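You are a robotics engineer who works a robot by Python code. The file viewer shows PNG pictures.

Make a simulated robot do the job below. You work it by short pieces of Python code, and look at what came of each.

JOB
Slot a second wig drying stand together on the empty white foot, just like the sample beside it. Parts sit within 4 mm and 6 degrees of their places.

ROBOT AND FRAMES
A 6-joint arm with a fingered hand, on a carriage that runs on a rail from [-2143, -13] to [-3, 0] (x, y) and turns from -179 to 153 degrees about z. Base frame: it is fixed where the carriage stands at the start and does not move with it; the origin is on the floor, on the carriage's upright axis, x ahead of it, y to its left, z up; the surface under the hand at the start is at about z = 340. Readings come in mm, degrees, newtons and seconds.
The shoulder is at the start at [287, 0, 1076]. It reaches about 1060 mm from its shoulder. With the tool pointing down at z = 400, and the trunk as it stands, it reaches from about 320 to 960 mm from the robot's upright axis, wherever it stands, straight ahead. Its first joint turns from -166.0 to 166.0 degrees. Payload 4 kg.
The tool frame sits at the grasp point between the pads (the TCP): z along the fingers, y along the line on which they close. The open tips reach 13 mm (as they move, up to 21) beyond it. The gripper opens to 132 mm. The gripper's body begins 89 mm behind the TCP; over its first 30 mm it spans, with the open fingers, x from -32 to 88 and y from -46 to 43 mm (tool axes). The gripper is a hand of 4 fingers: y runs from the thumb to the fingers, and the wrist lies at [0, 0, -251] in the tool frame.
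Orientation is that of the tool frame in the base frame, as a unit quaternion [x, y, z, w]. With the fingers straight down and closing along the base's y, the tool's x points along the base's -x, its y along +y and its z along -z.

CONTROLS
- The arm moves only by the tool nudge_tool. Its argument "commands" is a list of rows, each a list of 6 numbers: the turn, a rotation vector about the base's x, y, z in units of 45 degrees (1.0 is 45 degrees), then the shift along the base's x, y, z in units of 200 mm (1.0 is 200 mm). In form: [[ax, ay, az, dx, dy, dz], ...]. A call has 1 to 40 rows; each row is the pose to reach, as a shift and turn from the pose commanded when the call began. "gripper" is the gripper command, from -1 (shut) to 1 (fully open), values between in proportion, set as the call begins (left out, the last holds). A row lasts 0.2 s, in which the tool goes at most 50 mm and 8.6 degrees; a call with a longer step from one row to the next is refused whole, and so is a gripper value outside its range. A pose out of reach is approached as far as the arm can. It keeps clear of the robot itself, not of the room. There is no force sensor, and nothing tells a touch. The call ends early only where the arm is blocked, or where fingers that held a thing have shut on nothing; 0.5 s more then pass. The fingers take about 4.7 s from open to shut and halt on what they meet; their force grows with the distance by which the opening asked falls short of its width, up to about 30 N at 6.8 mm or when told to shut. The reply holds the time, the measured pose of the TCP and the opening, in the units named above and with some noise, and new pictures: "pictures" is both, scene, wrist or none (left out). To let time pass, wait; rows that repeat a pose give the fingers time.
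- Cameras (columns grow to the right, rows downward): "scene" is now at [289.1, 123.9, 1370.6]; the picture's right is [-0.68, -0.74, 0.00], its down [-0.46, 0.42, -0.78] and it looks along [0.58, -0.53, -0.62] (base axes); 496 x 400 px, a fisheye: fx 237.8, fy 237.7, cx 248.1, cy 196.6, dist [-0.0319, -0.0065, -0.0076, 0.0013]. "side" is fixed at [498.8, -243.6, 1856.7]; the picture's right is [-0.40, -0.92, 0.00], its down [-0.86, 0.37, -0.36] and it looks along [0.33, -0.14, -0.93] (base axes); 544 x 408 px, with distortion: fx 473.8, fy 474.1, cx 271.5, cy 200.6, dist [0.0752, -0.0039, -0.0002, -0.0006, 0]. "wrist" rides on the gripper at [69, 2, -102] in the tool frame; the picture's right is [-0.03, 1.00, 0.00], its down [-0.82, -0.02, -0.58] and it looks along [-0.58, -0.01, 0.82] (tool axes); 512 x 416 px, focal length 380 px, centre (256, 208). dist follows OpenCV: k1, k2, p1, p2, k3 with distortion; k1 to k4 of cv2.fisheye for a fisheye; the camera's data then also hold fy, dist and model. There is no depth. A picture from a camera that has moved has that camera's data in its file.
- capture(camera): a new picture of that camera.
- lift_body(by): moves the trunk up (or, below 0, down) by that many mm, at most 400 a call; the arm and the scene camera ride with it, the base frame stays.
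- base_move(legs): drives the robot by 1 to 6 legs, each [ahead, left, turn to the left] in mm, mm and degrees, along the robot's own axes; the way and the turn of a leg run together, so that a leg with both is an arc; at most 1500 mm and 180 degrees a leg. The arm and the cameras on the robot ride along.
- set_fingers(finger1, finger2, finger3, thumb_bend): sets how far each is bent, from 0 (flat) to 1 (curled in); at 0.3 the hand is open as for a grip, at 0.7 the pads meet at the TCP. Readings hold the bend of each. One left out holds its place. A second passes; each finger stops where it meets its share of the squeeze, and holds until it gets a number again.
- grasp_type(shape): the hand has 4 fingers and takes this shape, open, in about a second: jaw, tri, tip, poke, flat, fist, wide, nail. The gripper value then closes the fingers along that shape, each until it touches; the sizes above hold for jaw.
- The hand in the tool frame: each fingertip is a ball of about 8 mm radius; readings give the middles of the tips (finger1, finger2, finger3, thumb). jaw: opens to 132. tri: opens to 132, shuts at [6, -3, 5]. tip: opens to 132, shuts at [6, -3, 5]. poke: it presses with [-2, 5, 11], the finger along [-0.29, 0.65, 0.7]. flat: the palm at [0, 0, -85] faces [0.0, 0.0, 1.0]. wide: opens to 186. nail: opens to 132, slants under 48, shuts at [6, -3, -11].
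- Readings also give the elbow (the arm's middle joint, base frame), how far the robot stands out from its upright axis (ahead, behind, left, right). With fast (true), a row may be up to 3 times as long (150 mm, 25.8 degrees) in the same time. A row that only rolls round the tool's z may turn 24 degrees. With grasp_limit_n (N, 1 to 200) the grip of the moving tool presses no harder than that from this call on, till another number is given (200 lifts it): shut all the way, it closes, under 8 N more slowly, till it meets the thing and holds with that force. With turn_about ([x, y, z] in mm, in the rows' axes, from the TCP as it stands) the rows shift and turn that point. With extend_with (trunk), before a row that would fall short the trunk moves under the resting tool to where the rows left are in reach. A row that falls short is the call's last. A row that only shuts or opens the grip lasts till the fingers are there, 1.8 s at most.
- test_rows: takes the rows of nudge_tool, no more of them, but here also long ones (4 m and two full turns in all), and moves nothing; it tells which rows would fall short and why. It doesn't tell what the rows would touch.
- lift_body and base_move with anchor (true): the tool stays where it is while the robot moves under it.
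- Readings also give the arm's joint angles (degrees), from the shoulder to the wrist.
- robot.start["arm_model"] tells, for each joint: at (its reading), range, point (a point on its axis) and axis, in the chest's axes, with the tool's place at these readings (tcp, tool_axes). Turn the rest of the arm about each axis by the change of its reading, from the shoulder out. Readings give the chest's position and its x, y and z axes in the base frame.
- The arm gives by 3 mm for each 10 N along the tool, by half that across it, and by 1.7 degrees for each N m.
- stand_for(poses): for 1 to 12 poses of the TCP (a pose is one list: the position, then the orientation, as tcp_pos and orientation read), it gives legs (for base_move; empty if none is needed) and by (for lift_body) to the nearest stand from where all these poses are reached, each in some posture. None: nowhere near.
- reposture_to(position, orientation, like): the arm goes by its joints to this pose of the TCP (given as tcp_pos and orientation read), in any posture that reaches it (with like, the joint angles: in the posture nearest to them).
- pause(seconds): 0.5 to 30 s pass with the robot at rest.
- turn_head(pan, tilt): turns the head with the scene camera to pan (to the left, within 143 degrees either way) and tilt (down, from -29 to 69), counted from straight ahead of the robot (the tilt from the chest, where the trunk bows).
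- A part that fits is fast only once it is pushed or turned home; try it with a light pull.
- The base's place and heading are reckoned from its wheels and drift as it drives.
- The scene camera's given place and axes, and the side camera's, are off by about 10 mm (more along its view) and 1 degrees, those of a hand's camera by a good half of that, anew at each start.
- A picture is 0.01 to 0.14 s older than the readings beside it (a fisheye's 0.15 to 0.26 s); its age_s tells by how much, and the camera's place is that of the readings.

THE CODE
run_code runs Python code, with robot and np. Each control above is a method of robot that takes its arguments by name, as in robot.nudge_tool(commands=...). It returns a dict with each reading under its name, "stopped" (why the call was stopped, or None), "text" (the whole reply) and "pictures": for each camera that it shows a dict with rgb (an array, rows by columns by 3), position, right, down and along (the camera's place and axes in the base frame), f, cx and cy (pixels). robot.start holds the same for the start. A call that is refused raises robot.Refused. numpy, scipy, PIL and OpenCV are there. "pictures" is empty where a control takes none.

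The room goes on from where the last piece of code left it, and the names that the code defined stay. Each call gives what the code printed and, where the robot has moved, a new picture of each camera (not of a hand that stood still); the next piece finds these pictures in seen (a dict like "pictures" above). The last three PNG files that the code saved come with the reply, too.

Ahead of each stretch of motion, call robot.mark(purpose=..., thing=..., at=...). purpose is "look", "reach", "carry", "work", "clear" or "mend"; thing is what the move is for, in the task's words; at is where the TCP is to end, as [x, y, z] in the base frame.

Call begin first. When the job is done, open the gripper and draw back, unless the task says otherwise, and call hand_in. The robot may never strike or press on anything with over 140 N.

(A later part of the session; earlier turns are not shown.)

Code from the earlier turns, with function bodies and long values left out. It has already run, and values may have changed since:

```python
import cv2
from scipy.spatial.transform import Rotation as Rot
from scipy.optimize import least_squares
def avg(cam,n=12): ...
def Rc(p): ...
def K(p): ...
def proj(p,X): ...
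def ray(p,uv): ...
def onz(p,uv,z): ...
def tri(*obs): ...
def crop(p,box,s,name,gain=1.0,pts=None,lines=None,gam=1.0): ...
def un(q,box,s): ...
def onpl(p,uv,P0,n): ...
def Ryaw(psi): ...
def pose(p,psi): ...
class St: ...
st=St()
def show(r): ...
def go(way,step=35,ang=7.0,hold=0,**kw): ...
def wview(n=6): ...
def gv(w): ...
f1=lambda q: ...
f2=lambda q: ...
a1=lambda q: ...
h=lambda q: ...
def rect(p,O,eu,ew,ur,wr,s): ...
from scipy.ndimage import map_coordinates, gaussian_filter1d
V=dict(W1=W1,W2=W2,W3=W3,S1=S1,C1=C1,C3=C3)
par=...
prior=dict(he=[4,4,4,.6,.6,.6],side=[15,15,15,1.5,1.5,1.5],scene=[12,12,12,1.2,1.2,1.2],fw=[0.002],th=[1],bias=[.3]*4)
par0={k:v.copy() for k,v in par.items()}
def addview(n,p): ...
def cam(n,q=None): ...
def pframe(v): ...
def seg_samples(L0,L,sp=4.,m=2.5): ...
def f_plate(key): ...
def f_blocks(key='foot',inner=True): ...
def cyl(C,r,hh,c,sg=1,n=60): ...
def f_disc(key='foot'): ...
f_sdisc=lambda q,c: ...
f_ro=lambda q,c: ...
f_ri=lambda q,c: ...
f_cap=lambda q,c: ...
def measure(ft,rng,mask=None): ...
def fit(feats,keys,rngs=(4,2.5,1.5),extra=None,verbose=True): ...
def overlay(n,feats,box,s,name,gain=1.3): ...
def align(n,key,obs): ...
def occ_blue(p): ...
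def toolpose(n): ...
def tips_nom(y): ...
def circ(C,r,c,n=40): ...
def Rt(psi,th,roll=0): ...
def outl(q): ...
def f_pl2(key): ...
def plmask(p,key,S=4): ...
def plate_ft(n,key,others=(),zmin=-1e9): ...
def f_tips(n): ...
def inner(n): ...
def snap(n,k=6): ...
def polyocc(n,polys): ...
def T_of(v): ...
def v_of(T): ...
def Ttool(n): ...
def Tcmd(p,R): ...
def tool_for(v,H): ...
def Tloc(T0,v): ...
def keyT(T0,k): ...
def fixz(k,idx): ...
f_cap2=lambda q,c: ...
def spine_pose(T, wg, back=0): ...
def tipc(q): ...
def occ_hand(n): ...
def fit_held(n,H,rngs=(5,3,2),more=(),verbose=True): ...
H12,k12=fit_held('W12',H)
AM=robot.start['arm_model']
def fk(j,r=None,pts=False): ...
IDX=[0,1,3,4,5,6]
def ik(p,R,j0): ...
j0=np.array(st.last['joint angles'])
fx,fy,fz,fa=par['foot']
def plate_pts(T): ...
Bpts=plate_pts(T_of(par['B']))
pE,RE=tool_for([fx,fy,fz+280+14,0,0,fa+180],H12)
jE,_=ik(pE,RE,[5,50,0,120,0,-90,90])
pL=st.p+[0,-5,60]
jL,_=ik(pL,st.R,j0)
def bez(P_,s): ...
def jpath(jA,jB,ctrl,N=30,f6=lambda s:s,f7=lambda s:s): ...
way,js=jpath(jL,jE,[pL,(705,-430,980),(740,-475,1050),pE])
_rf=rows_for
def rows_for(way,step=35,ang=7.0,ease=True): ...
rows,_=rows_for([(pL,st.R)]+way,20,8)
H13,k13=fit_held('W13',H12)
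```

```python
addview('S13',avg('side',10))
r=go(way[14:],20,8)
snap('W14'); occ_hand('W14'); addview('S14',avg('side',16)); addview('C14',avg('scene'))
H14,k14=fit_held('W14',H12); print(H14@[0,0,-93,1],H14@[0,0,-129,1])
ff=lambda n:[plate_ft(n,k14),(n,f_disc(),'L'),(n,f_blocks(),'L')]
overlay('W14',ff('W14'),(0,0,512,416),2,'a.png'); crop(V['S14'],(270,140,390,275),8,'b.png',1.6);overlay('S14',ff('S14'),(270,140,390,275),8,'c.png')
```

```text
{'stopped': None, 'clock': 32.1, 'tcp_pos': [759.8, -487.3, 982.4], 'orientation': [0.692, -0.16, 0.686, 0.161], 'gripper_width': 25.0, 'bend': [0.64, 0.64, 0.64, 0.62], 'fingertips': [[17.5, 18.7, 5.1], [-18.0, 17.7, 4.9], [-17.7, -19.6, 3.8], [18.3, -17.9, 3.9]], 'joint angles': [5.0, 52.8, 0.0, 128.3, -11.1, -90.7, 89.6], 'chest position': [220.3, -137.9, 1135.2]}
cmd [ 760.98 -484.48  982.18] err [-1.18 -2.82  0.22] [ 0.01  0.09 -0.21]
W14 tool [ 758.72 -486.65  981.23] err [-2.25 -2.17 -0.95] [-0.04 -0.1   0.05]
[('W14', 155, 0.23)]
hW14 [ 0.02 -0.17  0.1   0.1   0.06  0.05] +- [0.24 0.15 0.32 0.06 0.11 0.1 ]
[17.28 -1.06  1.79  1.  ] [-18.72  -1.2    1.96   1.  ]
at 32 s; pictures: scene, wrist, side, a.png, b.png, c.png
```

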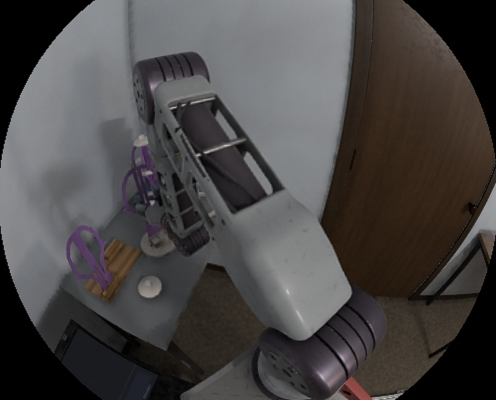

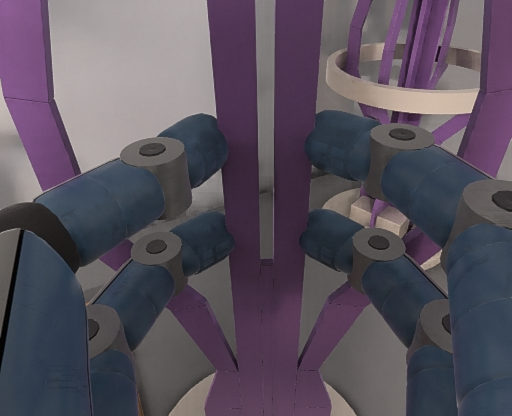

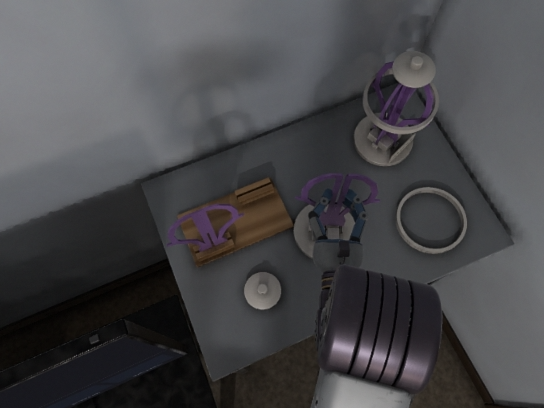

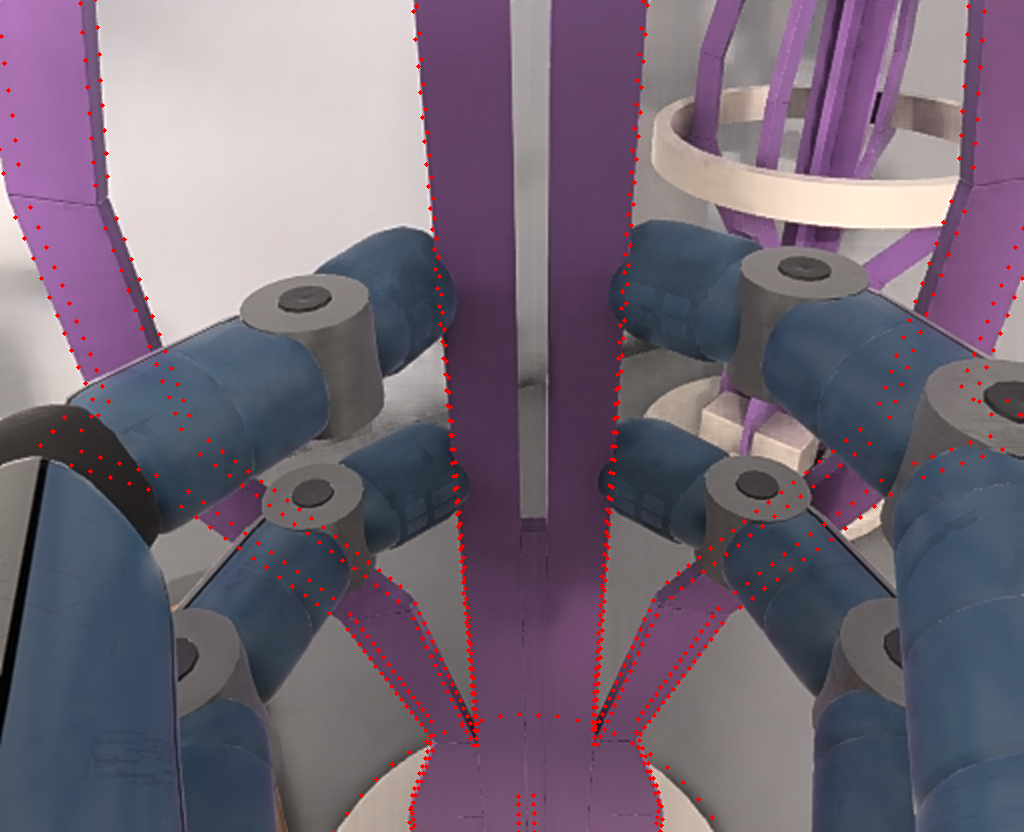

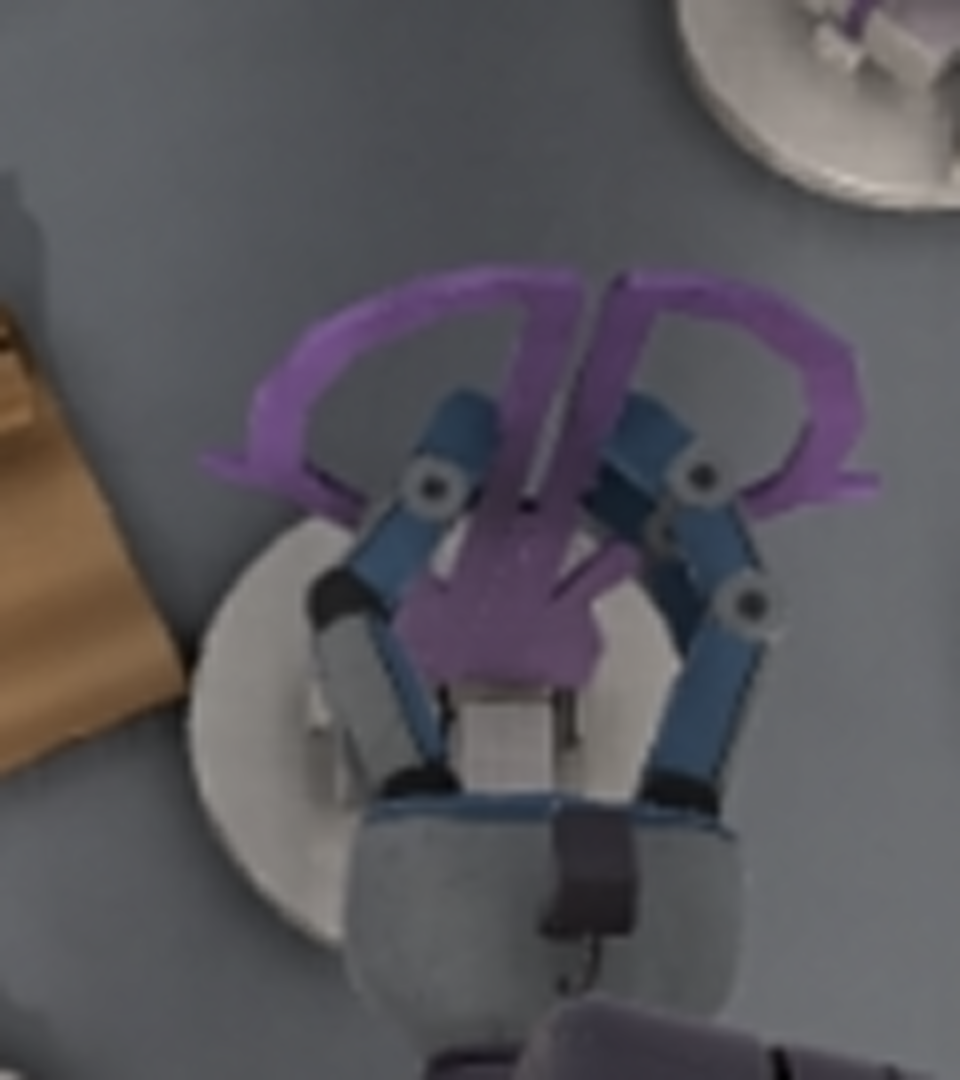

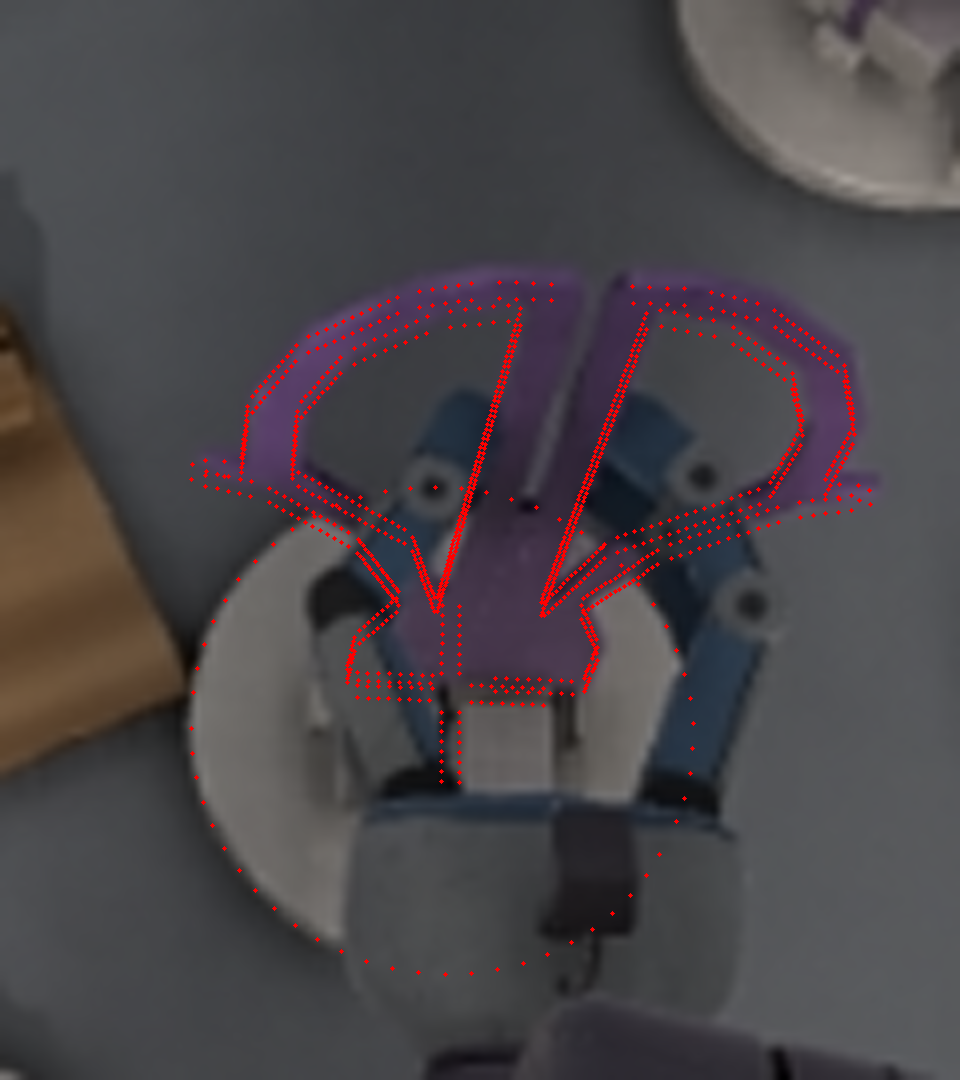

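```python
HANDSP=[[(0,195),(45,190),(118,150),(125,135),(160,125),(195,108),(232,125),(232,180),(195,210),(238,215),(238,265),(190,290),(150,330),(150,416),(0,416)],[(300,125),(325,105),(380,113),(440,125),(512,175),(512,416),(400,416),(400,330),(355,290),(296,260),(296,215),(360,205),(300,170)]]
def occW(n,polys): V[n]['occ']=np.zeros(V[n]['L'].shape,np.uint8); polyocc(n,polys)
occW('W14',HANDSP+[[(330,0),(485,0),(485,125),(330,125)],[(370,190),(450,190),(450,280),(370,280)]])
bx=(270,140)
HS=[[(455,380),(510,390),(500,490),(400,600),(465,740),(465,780),(300,830),(300,570),(395,470)],[(575,460),(620,380),(690,410),(790,590),(730,800),(760,840),(760,1080),(330,1080),(330,790),(640,780),(660,640),(630,560),(575,510)]]
occW('S14',[un(x,bx,8) for x in HS])
def off_plate(n,key,d=3):
    def flt(X,uv):
        M=cv2.dilate(plmask(cam(n),key),np.ones((8*d+1,8*d+1))); return map_coordinates(M,[(uv[:,1]+.5)*4-.5,(uv[:,0]+.5)*4-.5],order=0,mode='nearest')==0
    return flt
def FF(n,k): return [plate_ft(n,k),(n,f_disc(),'L',off_plate(n,k))]
prior['vW14']=[2,2,2,.25,.25,.25]
F14=FF('W14',k14)+FF('S14',k14)+[('W14',f_sdisc,'L',lambda X,uv:(uv[:,0]<360)&(uv[:,1]<205))]
Ms=fit(F14,['hW14','vW14'],(3,2,1.5))
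def rel(key,ws=(0,-140,-280),fk_='foot'):
    O,u,n,w=key(par) if not isinstance(key,str) else pframe(par[key]); a=np.radians(par[fk_][3]); M=np.array([[np.cos(a),np.sin(a),0],[-np.sin(a),np.cos(a),0],[0,0,1]])
    for x in ws: print(' w',x,M@(O+x*w-par[fk_][:3]))
    print(' yaw',(np.degrees(np.arctan2((M@u)[1],(M@u)[0]))+45)%90-45)
rel(k14)
def showM(Ms,n,box,s,name): crop(V[n],box,s,name,1.4,pts=np.vstack([M['m'] for M in Ms if M['ft'][0]==n]))
showM(Ms,'S14',(270,140,390,275),8,'a.png');showM(Ms,'W14',(0,0,512,416),2,'b.png'); overlay('C14',[plate_ft('C14',k14),('C14',f_disc(),'L')],(105,150,195,270),8,'c.png')
```

```text
[('W14', 148, 0.23), ('W14', 8, 0.07), ('S14', 166, 0.09), ('S14', 19, 0.13), ('W14', 4, 0.07)]
hW14 [ 1.74 -3.15  2.01  0.27  0.22  0.05] +- [0.38 0.42 1.07 0.07 0.1  0.12]
vW14 [ 1.69 -2.77  0.95 -0.04  0.01  0.12] +- [0.34 0.79 1.08 0.1  0.1  0.09]
 w 0 [  1.65  -5.03 295.06]
 w -140 [  1.13  -4.64 155.07]
 w -280 [ 0.62 -4.25 15.07]
 yaw 0.10530261293327214
at 32 s; pictures: a.png, b.png, c.png
```

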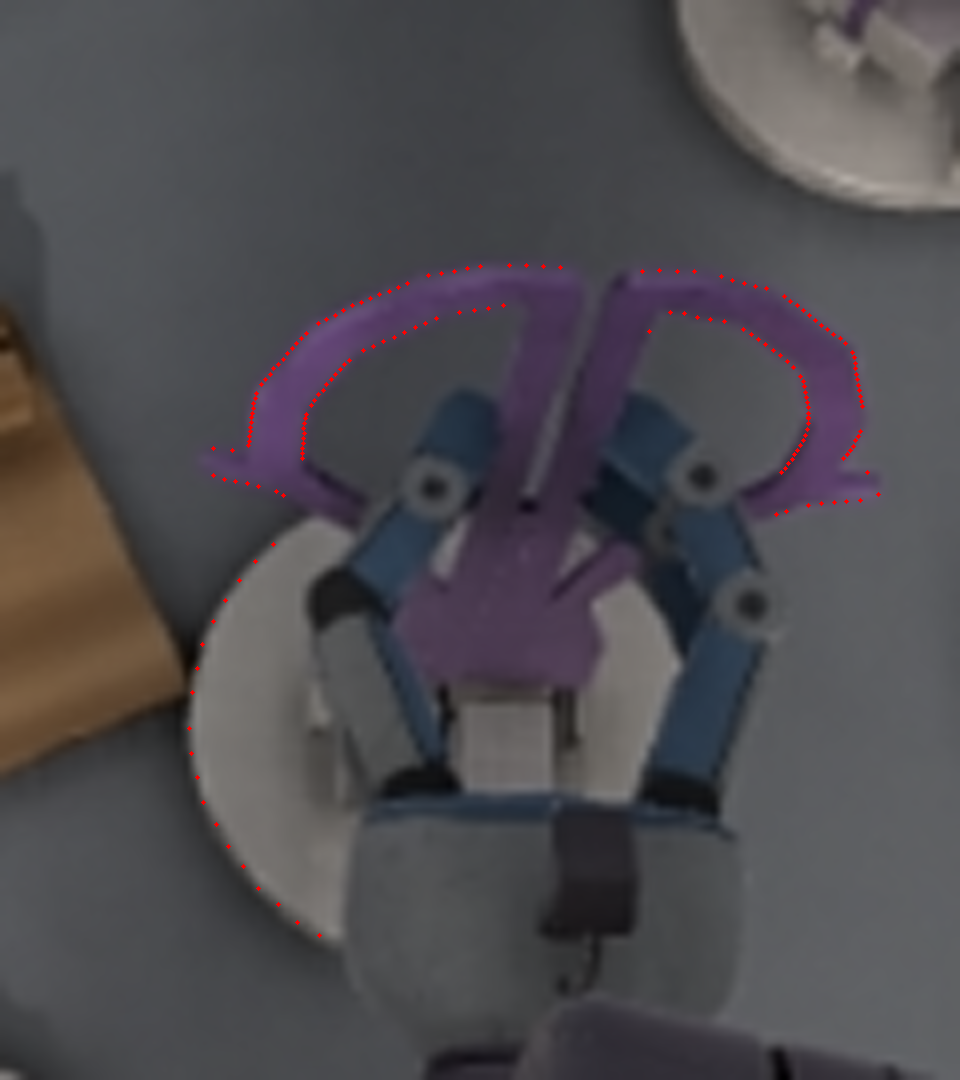

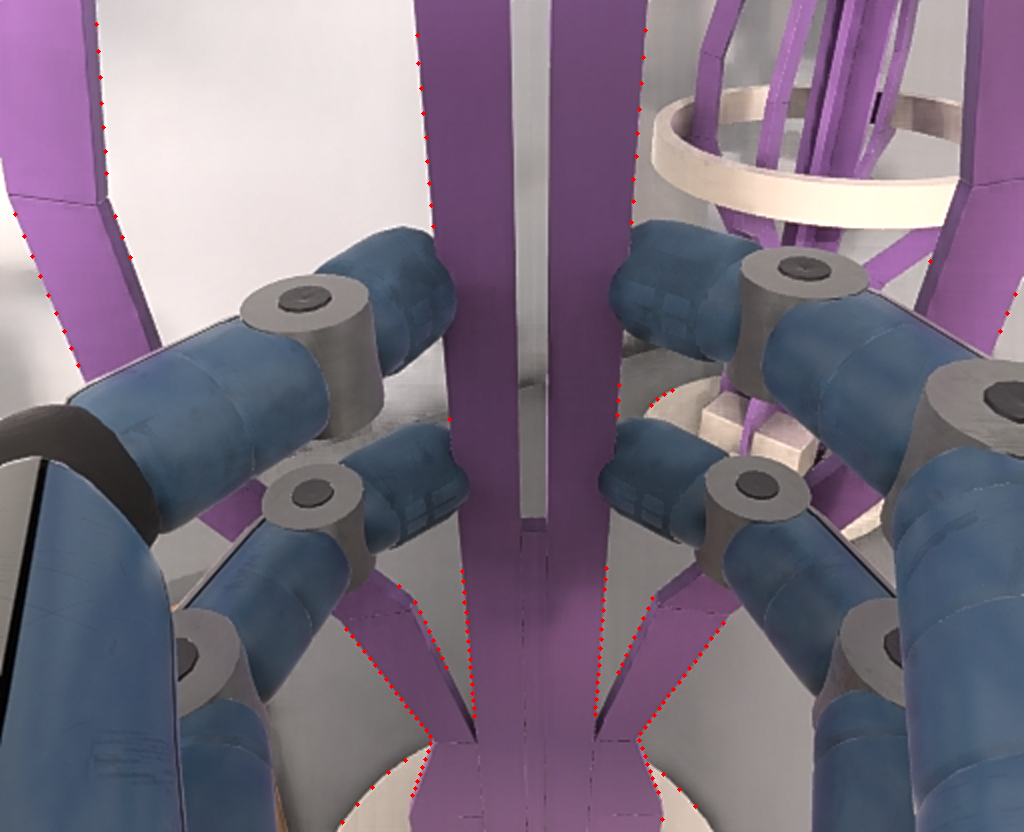

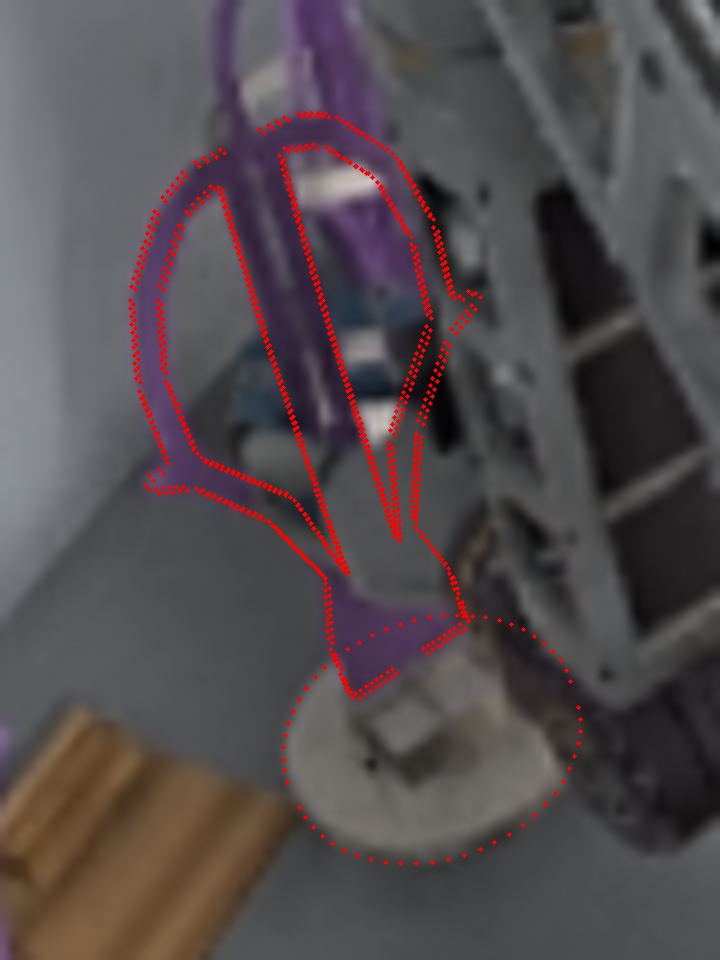

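```python
def boost(n,g=2.0):
    if not V[n].get('boosted'): V[n]['P']=V[n]['P']*g; V[n]['boosted']=True
def f_discN(key='foot',N=240): return lambda q,c:cyl(q[key][:3]-[0,0,q['fdim'][3]],q['fdim'][2],q['fdim'][4],c,n=N)
p=cam('W8',dict(par,vW8=par['vW9'])); a=np.radians(fa); Mf=np.array([[np.cos(a),np.sin(a),0],[-np.sin(a),np.cos(a),0],[0,0,1]])
for nm,q,z in(('stop1 in',(512,403),783),('stop1 out',(512,374),783),('stop2 in',(520,743),783),('stop2 out',(520,765),783),('blk',(365,430),fz),('blk',(663,425),fz),('stop3in',(347,552),783),('stop4in',(677,545),783)): print(nm,Mf@(onz(p,un(q,(156,0),5),z)-par['foot'][:3]))
boost('S14');boost('C14',1.5)
def Fset(i,k):
    W,S,C='W%d'%i,'S%d'%i,'C%d'%i
    return [plate_ft(W,k),(W,f_discN(),'L',off_plate(W,k)),plate_ft(S,k),(S,f_disc(),'L',off_plate(S,k)),plate_ft(C,k),(C,f_disc(),'L',off_plate(C,k,2))]
CO=[un(x,(105,150),8) for x in [[(190,0),(200,200),(260,300),(215,380),(225,470),(330,540),(340,600),(440,610),(470,660),(540,800),(560,960),(720,960),(720,0)]]]
occW('C14',CO); par['vC14']=par['vC9'].copy()
Ms=fit(Fset(14,k14),['hW14','vW14'],(1.5,1.5)); rel(k14)
showM(Ms,'S14',(270,140,390,275),8,'a.png');showM(Ms,'C14',(105,150,195,270),8,'c.png')
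```

```text
stop1 in [  0.11  34.65 -15.35]
stop1 out [  0.22  40.25 -15.35]
stop2 in [  0.44 -35.61 -15.35]
stop2 out [  0.35 -40.46 -15.35]
blk [-29.2   30.84   0.  ]
blk [29.76 30.48  0.  ]
stop3in [-35.14   5.73 -15.35]
stop4in [ 34.18   5.61 -15.35]
[('W14', 148, 0.23), ('W14', 33, 0.08), ('S14', 254, 0.09), ('S14', 19, 0.13), ('C14', 122, 0.05), ('C14', 19, 0.12)]
hW14 [ 1.74 -3.08  1.95  0.27  0.21  0.09] +- [0.25 0.26 0.54 0.05 0.06 0.15]
vW14 [ 1.68 -2.72  0.96 -0.04 -0.02  0.1 ] +- [0.31 0.56 0.58 0.08 0.13 0.1 ]
 w 0 [  1.62  -4.97 295.01]
 w -140 [  1.13  -4.57 155.01]
 w -280 [ 0.65 -4.17 15.01]
 yaw 0.14359110710087464
at 32 s; pictures: a.png, c.png
```

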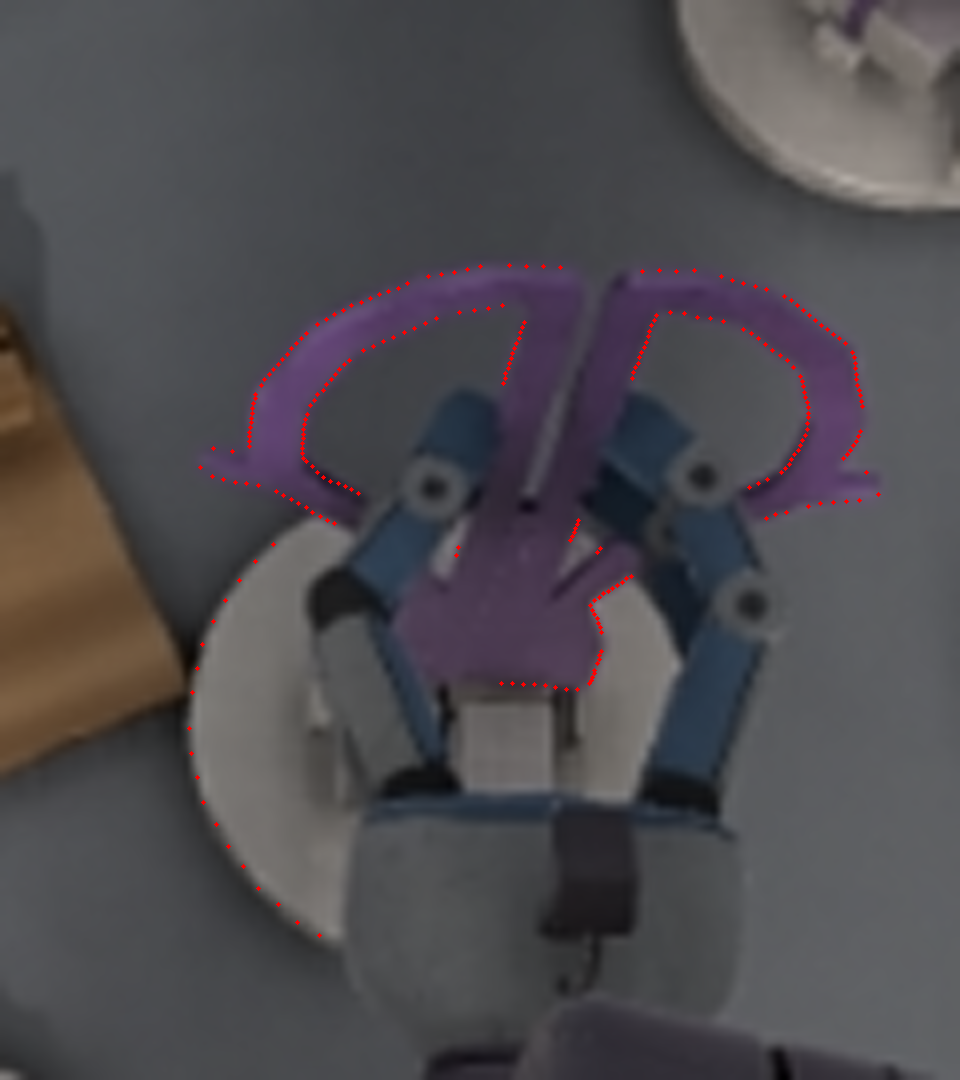

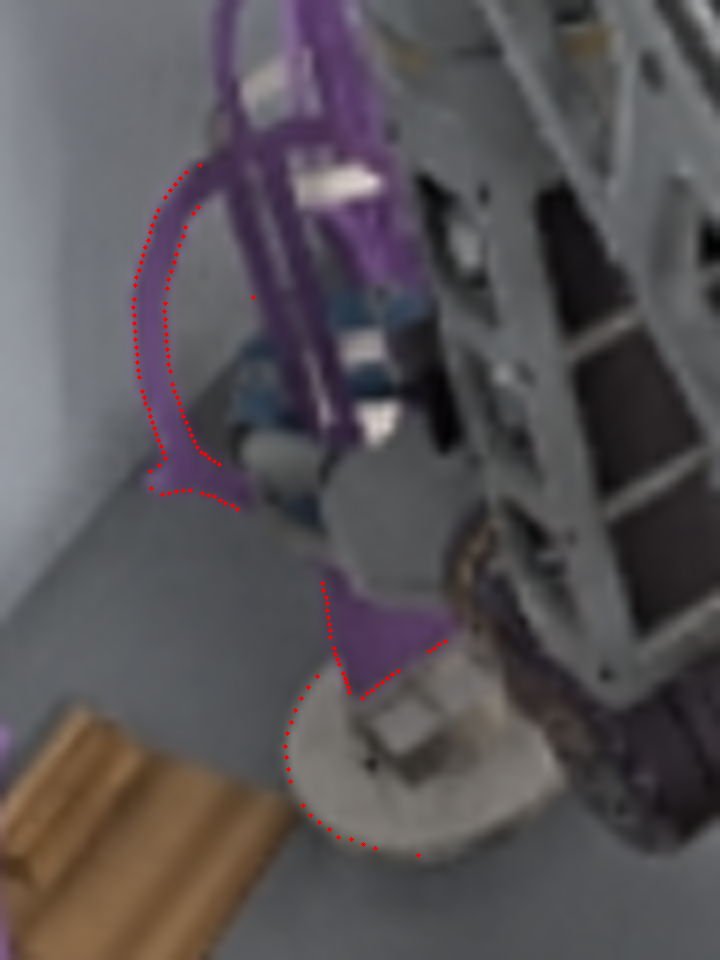

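```python
def Tkey(k):
    O,u,n,w=k(par); T=np.eye(4);T[:3,:3]=np.c_[n,u,w];T[:3,3]=O;return T
def corr(Tnow,Twant):
    D=Twant@np.linalg.inv(Tnow)@Tcmd(st.p,st.R); return D[:3,3],Rot.from_matrix(D[:3,:3])
def Tw(dz,yaw,dx=0,dy=0):
    x,y,z,a=par['foot']; d=Rot.from_euler('z',a,degrees=True).apply([dx,dy,0]); return T_of([x+d[0],y+d[1],z+280+dz,0,0,a+yaw])
r=go([corr(Tkey(k14),Tw(4,180))],step=5,hold=1)
def obsA(i,prev,kprev):
    W,S,C='W%d'%i,'S%d'%i,'C%d'%i
    snap(W); addview(S,avg('side',16)); addview(C,avg('scene')); boost(S);boost(C,1.5)
    V[W]['occ']=V['W14']['occ']; T0=Ttool(W)@np.linalg.inv(Ttool('W%d'%prev))@Tkey(kprev)
    a=toolpose('W14')[0];b=toolpose(W)[0]
    occW(S,[un(x,(270,140),8)+proj(cam('S14'),b)-proj(cam('S14'),a) for x in HS]); occW(C,[CO[0]+proj(cam('C14'),b)-proj(cam('C14'),a)])
    par['v'+C]=par['vC9'].copy(); par['v'+W]=par['vW%d'%prev].copy(); par0['v'+W]=par['v'+W].copy(); prior['v'+W]=[1,1,1,.1,.1,.1]
    k=keyT(T0,'h'+W); print('predicted');rel(k,(-280,))
    Fs=Fset(i,k); Fs[0]=plate_ft(W,k,zmin=799);Fs[2]=plate_ft(S,k,zmin=800);Fs[4]=plate_ft(C,k,zmin=800)
    fit(Fs,['h'+W,'v'+W],(2.5,1.5)); rel(k); return k
k15=obsA(15,14,k14)
crop(V['S15'],(290,190,370,260),12,'a.png',1.8); crop(V['W15'],(140,300,400,416),4,'b.png',1.4)
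```

```text
{'stopped': None, 'clock': 33.2, 'tcp_pos': [761.1, -481.7, 971.0], 'orientation': [0.691, -0.159, 0.686, 0.16], 'gripper_width': 25.0, 'bend': [0.64, 0.64, 0.64, 0.62], 'fingertips': [[17.5, 18.7, 5.1], [-18.0, 17.7, 4.9], [-17.7, -19.6, 3.8], [18.3, -17.9, 3.9]], 'joint angles': [4.3, 54.4, 0.0, 128.1, -10.3, -92.1, 89.3], 'chest position': [220.3, -137.9, 1135.2]}
cmd [ 761.9  -479.75  971.15] err [-0.8  -1.95 -0.15] [0.23 0.12 0.07]
W15 tool [ 759.61 -483.33  970.73] err [-2.29 -3.57 -0.42] [0.21 0.07 0.14]
predicted
 w -280 [-0.19 -0.85  4.5 ]
 yaw 0.08849644515039756
[('W15', 154, 0.23), ('W15', 43, 0.07), ('S15', 254, 0.15), ('S15', 17, 0.13), ('C15', 123, 0.15), ('C15', 20, 0.19)]
hW15 [-0.26  2.57 -0.05 -0.07 -0.06 -0.  ] +- [0.22 0.23 0.45 0.05 0.06 0.11]
vW15 [-0.4  -2.19 -0.11 -0.05 -0.02  0.05] +- [0.22 0.4  0.46 0.06 0.07 0.06]
 w 0 [ -0.27   0.64 284.44]
 w -140 [ -0.7    0.89 144.44]
 w -280 [-1.14  1.15  4.45]
 yaw 0.08621417573596091
at 33 s; pictures: scene, wrist, side, a.png, b.png
```

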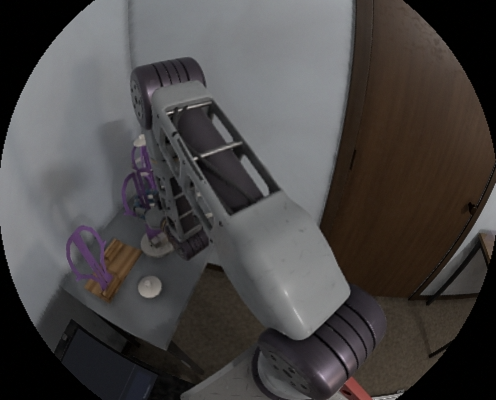

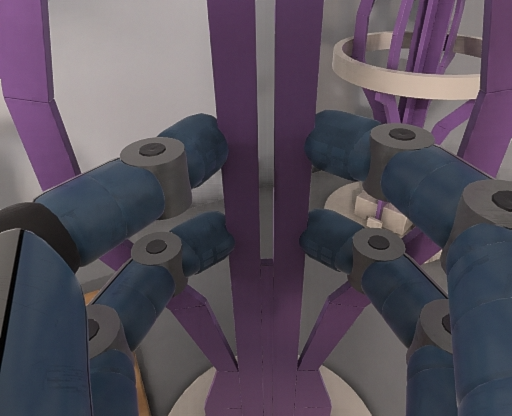

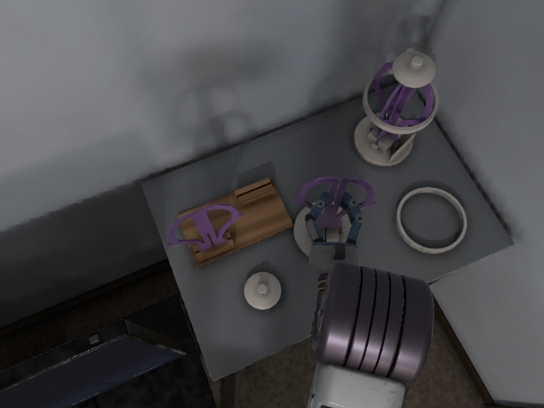

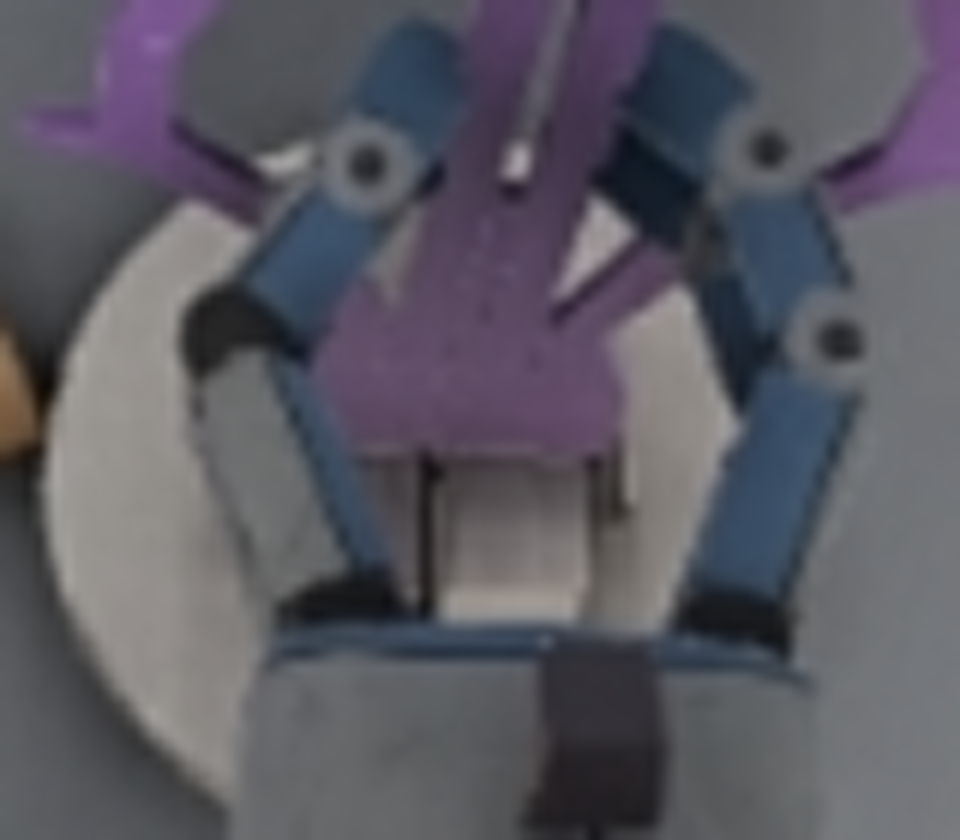

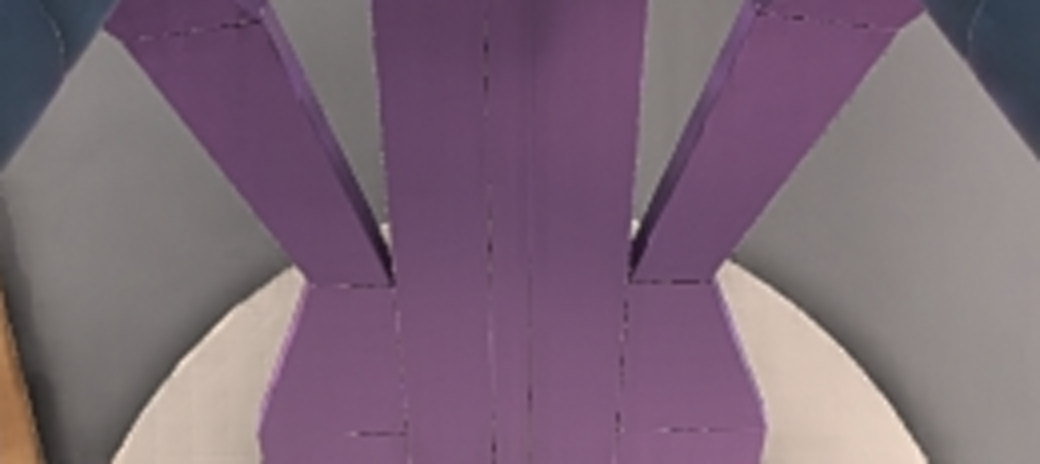

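```python
def cross(i,k):
    W='W%d'%i; keep={x:par[x].copy() for x in('h'+W,'v'+W)}; Fs=Fset(i,k); h0=keep['h'+W]
    for nm,fs,ks in(('wrist',[plate_ft(W,k,zmin=799),Fs[1]],['h'+W,'v'+W]),('side',[plate_ft('S%d'%i,k,zmin=800)],['h'+W]),('scene',[plate_ft('C%d'%i,k,zmin=800)],['h'+W])):
        Ms=fit(fs,ks,(1.5,),extra=lambda q:(q['h'+W]-h0)[2:]*[10,3,3,3],verbose=False); print(nm,end=' '); rel(k,(0,-280,)); par.update({x:v.copy() for x,v in keep.items()})
cross(14,k14);cross(15,k15)
```

```text
wrist  w 0 [  0.6   -4.23 295.01]
 w -280 [ 0.55 -4.07 15.01]
 yaw 0.13070287345362885
side  w 0 [  1.72  -5.11 295.01]
 w -280 [ 0.3  -3.91 15.01]
 yaw 0.14486252036205371
scene  w 0 [  1.3   -4.79 295.01]
 w -280 [ 1.03 -4.01 15.01]
 yaw 0.16070721160748747
wrist  w 0 [  0.01  -0.06 284.43]
 w -280 [-1.    0.99  4.44]
 yaw 0.09770585849911129
side  w 0 [ -0.25   0.72 284.44]
 w -280 [-1.65  1.63  4.45]
 yaw 0.11627298627684013
scene  w 0 [  0.32   0.16 284.44]
 w -280 [0.06 0.15 4.44]
 yaw 0.14446271516808906
at 33 s; pictures: none, as the robot has not moved
```

```python
def dF(dx,dy,dz): return Rot.from_euler('z',par['foot'][3],degrees=True).apply([dx,dy,dz])
r=go([(st.p+dF(1.0,-1.0,-2.5),st.R)],step=2,hold=1)
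k16=obsA(16,15,k15); cross(16,k16)
```

```text
{'stopped': None, 'clock': 34.0, 'tcp_pos': [761.5, -482.1, 968.3], 'orientation': [0.691, -0.159, 0.687, 0.16], 'gripper_width': 25.0, 'bend': [0.64, 0.64, 0.64, 0.62], 'fingertips': [[17.5, 18.7, 5.1], [-18.0, 17.7, 4.9], [-17.7, -19.6, 3.8], [18.3, -17.9, 3.9]], 'joint angles': [4.3, 54.8, 0.0, 127.7, -10.4, -92.1, 89.4], 'chest position': [220.3, -137.9, 1135.2]}
cmd [ 762.37 -481.09  968.65] err [-0.87 -1.01 -0.35] [0.21 0.04 0.09]
W16 tool [ 759.64 -483.04  967.45] err [-2.72 -1.95 -1.2 ] [0.26 0.1  0.1 ]
predicted
 w -280 [-1.37  1.52  1.17]
 yaw 0.04133231236922086
[('W16', 148, 0.24), ('W16', 43, 0.12), ('S16', 253, 0.16), ('S16', 17, 0.13), ('C16', 122, 0.16), ('C16', 21, 0.25)]
hW16 [ 1.04 -0.79  0.63 -0.01  0.02  0.08] +- [0.23 0.22 0.45 0.05 0.06 0.11]
vW16 [-0.15 -3.32  0.56 -0.02 -0.02  0.01] +- [0.22 0.4  0.46 0.06 0.07 0.06]
 w 0 [  1.01   0.58 281.8 ]
 w -140 [  0.43   0.87 141.8 ]
 w -280 [-0.14  1.16  1.8 ]
 yaw 0.12571922471236974
wrist  w 0 [  0.57   0.52 281.8 ]
 w -280 [-0.12  1.11  1.8 ]
 yaw 0.07139090553351934
side  w 0 [  1.14   0.57 281.79]
 w -280 [-0.48  1.53  1.8 ]
 yaw 0.17839008658651778
scene  w 0 [  1.14   0.28 281.8 ]
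 w -280 [0.55 0.31 1.8 ]
 yaw 0.20012488561911823
at 34 s; pictures: scene, wrist, side
```

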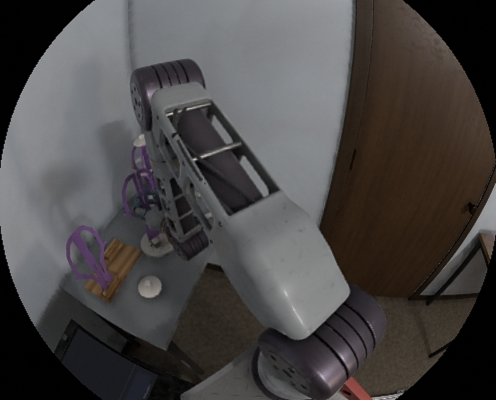

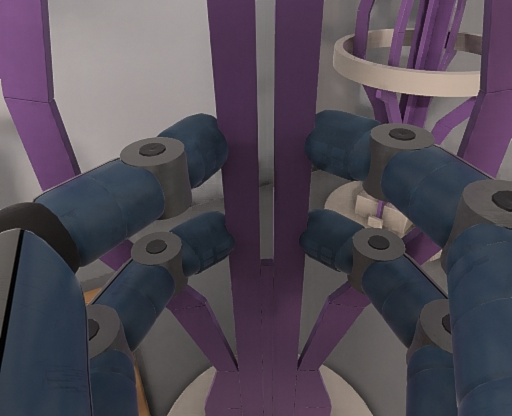

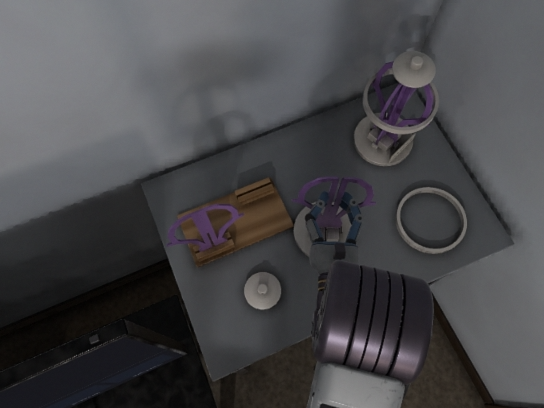

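```python
r=go([(st.p+dF(0.1,-0.6,-3),st.R),(st.p+dF(0.1,-1.2,-9),st.R)],step=2.2,hold=1)
k17=obsA(17,16,k16); cross(17,k17)
crop(V['S17'],(290,190,370,260),12,'a.png',1.8)
```

```text
{'stopped': None, 'clock': 35.7, 'tcp_pos': [763.2, -483.1, 959.1], 'orientation': [0.691, -0.159, 0.687, 0.16], 'gripper_width': 25.0, 'bend': [0.64, 0.64, 0.64, 0.62], 'fingertips': [[17.5, 18.7, 5.1], [-18.0, 17.7, 4.9], [-17.7, -19.6, 3.8], [18.3, -17.9, 3.9]], 'joint angles': [4.5, 56.2, 0.0, 126.9, -10.6, -92.6, 89.2], 'chest position': [220.3, -137.9, 1135.1]}
cmd [ 761.93 -482.21  959.65] err [ 1.27 -0.89 -0.55] [0.21 0.04 0.09]
W17 tool [ 761.36 -483.73  959.67] err [-0.58 -1.52  0.02] [0.18 0.12 0.16]
predicted
 w -280 [ 1.74  1.04 -5.98]
 yaw 0.19142888253360013
[('W17', 141, 0.25), ('W17', 45, 0.11), ('S17', 235, 0.08), ('S17', 17, 0.13), ('C17', 104, 0.17), ('C17', 22, 0.19)]
hW17 [-1.56 -1.19 -1.39  0.11  0.04 -0.02] +- [0.22 0.23 0.47 0.05 0.07 0.11]
vW17 [ 1.53 -1.88  0.46 -0.11 -0.05  0.08] +- [0.22 0.39 0.47 0.07 0.07 0.06]
 w 0 [  1.95  -0.87 272.62]
 w -140 [  1.19  -0.59 132.62]
 w -280 [ 0.43 -0.32 -7.37]
 yaw 0.17587121290722507
wrist  w 0 [  1.62  -0.14 272.62]
 w -280 [ 0.53 -0.19 -7.38]
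 yaw 0.1341639483901389
side  w 0 [  2.1   -0.99 272.62]
 w -280 [-0.11  0.02 -7.37]
 yaw 0.186171200001084
scene  w 0 [  1.69  -1.22 272.62]
 w -280 [ 0.4  -0.51 -7.37]
 yaw 0.19846098546977942
at 36 s; pictures: scene, wrist, side, a.png
```

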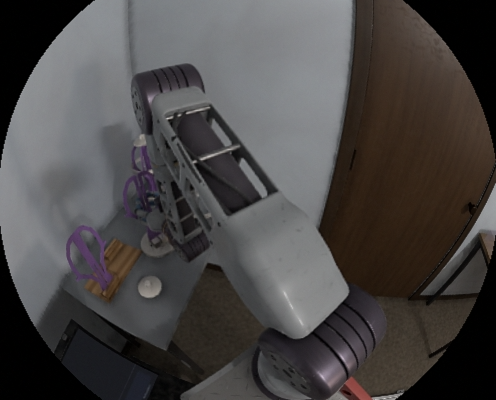

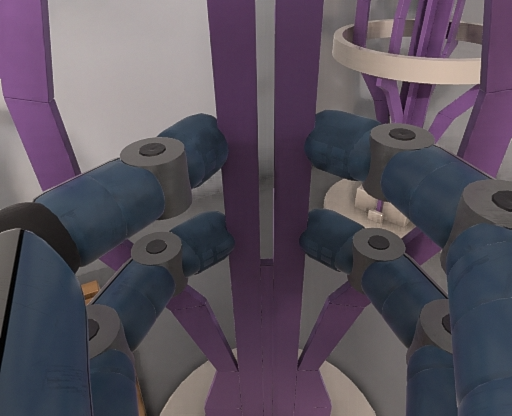

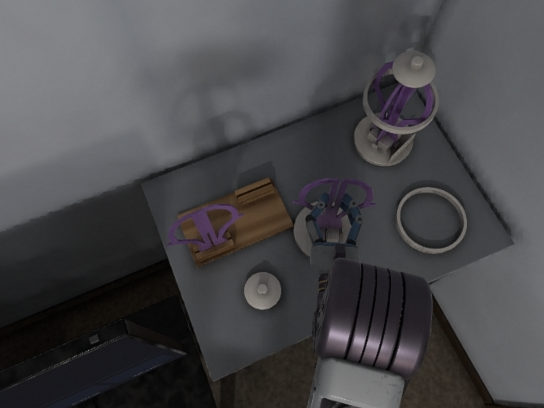

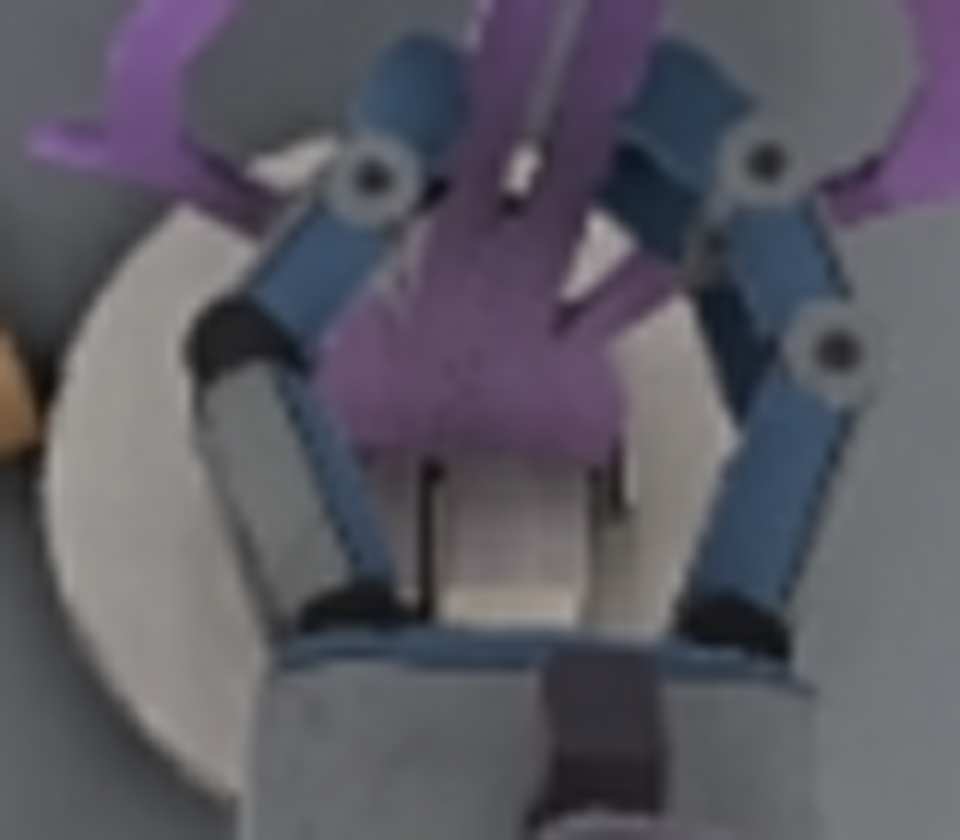

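```python
r=go([(st.p+dF(-0.3,0.0,-10),st.R),(st.p+dF(-0.7,0.0,-21),st.R)],step=3,hold=1)
k18=obsA(18,17,k17)
crop(V['S18'],(290,190,370,260),12,'a.png',1.8); crop(V['C18'],(115,170,195,270),10,'b.png',1.8)
for n in('W14','W18'):
    p=cam(n);T=Tkey(k14 if n=='W14' else k18); print(Rc(p)@(T[:3,3]-111*T[:3,2]-p['position']))
```

```text
{'stopped': None, 'clock': 37.8, 'tcp_pos': [761.6, -482.6, 941.2], 'orientation': [0.69, -0.158, 0.688, 0.16], 'gripper_width': 25.0, 'bend': [0.64, 0.64, 0.64, 0.62], 'fingertips': [[17.5, 18.7, 5.1], [-18.0, 18.1, 3.9], [-17.7, -19.6, 3.8], [18.6, -17.7, 4.5]], 'joint angles': [4.5, 59.0, 0.0, 125.6, -10.7, -94.4, 88.9], 'chest position': [220.1, -137.7, 1135.3]}
cmd [ 761.3  -481.91  938.65] err [ 0.3  -0.69  2.55] [ 0.1  -0.1   0.17]
W18 tool [ 758.47 -484.45  940.99] err [-2.83 -2.55  2.34] [ 0.08 -0.09  0.1 ]
predicted
 w -280 [ -1.15  -2.22 -26.04]
 yaw 0.11285899521075748
[('W18', 137, 0.26), ('W18', 52, 0.11), ('S18', 232, 0.16), ('S18', 19, 0.13), ('C18', 95, 0.16), ('C18', 24, 0.19)]
hW18 [ 2.25  0.69  0.77  0.02  0.11 -0.11] +- [0.21 0.22 0.44 0.05 0.07 0.11]
vW18 [ 0.11 -2.95  1.46 -0.08 -0.07  0.03] +- [0.22 0.36 0.42 0.07 0.07 0.06]
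 w 0 [  0.92  -1.19 254.73]
 w -140 [  0.48  -0.97 114.73]
 w -280 [  0.04  -0.75 -25.26]
 yaw 0.0005438309680982911
[  3.28  -3.98 126.05]
[  3.2   -4.08 126.01]
at 38 s; pictures: scene, wrist, side, a.png, b.png
```

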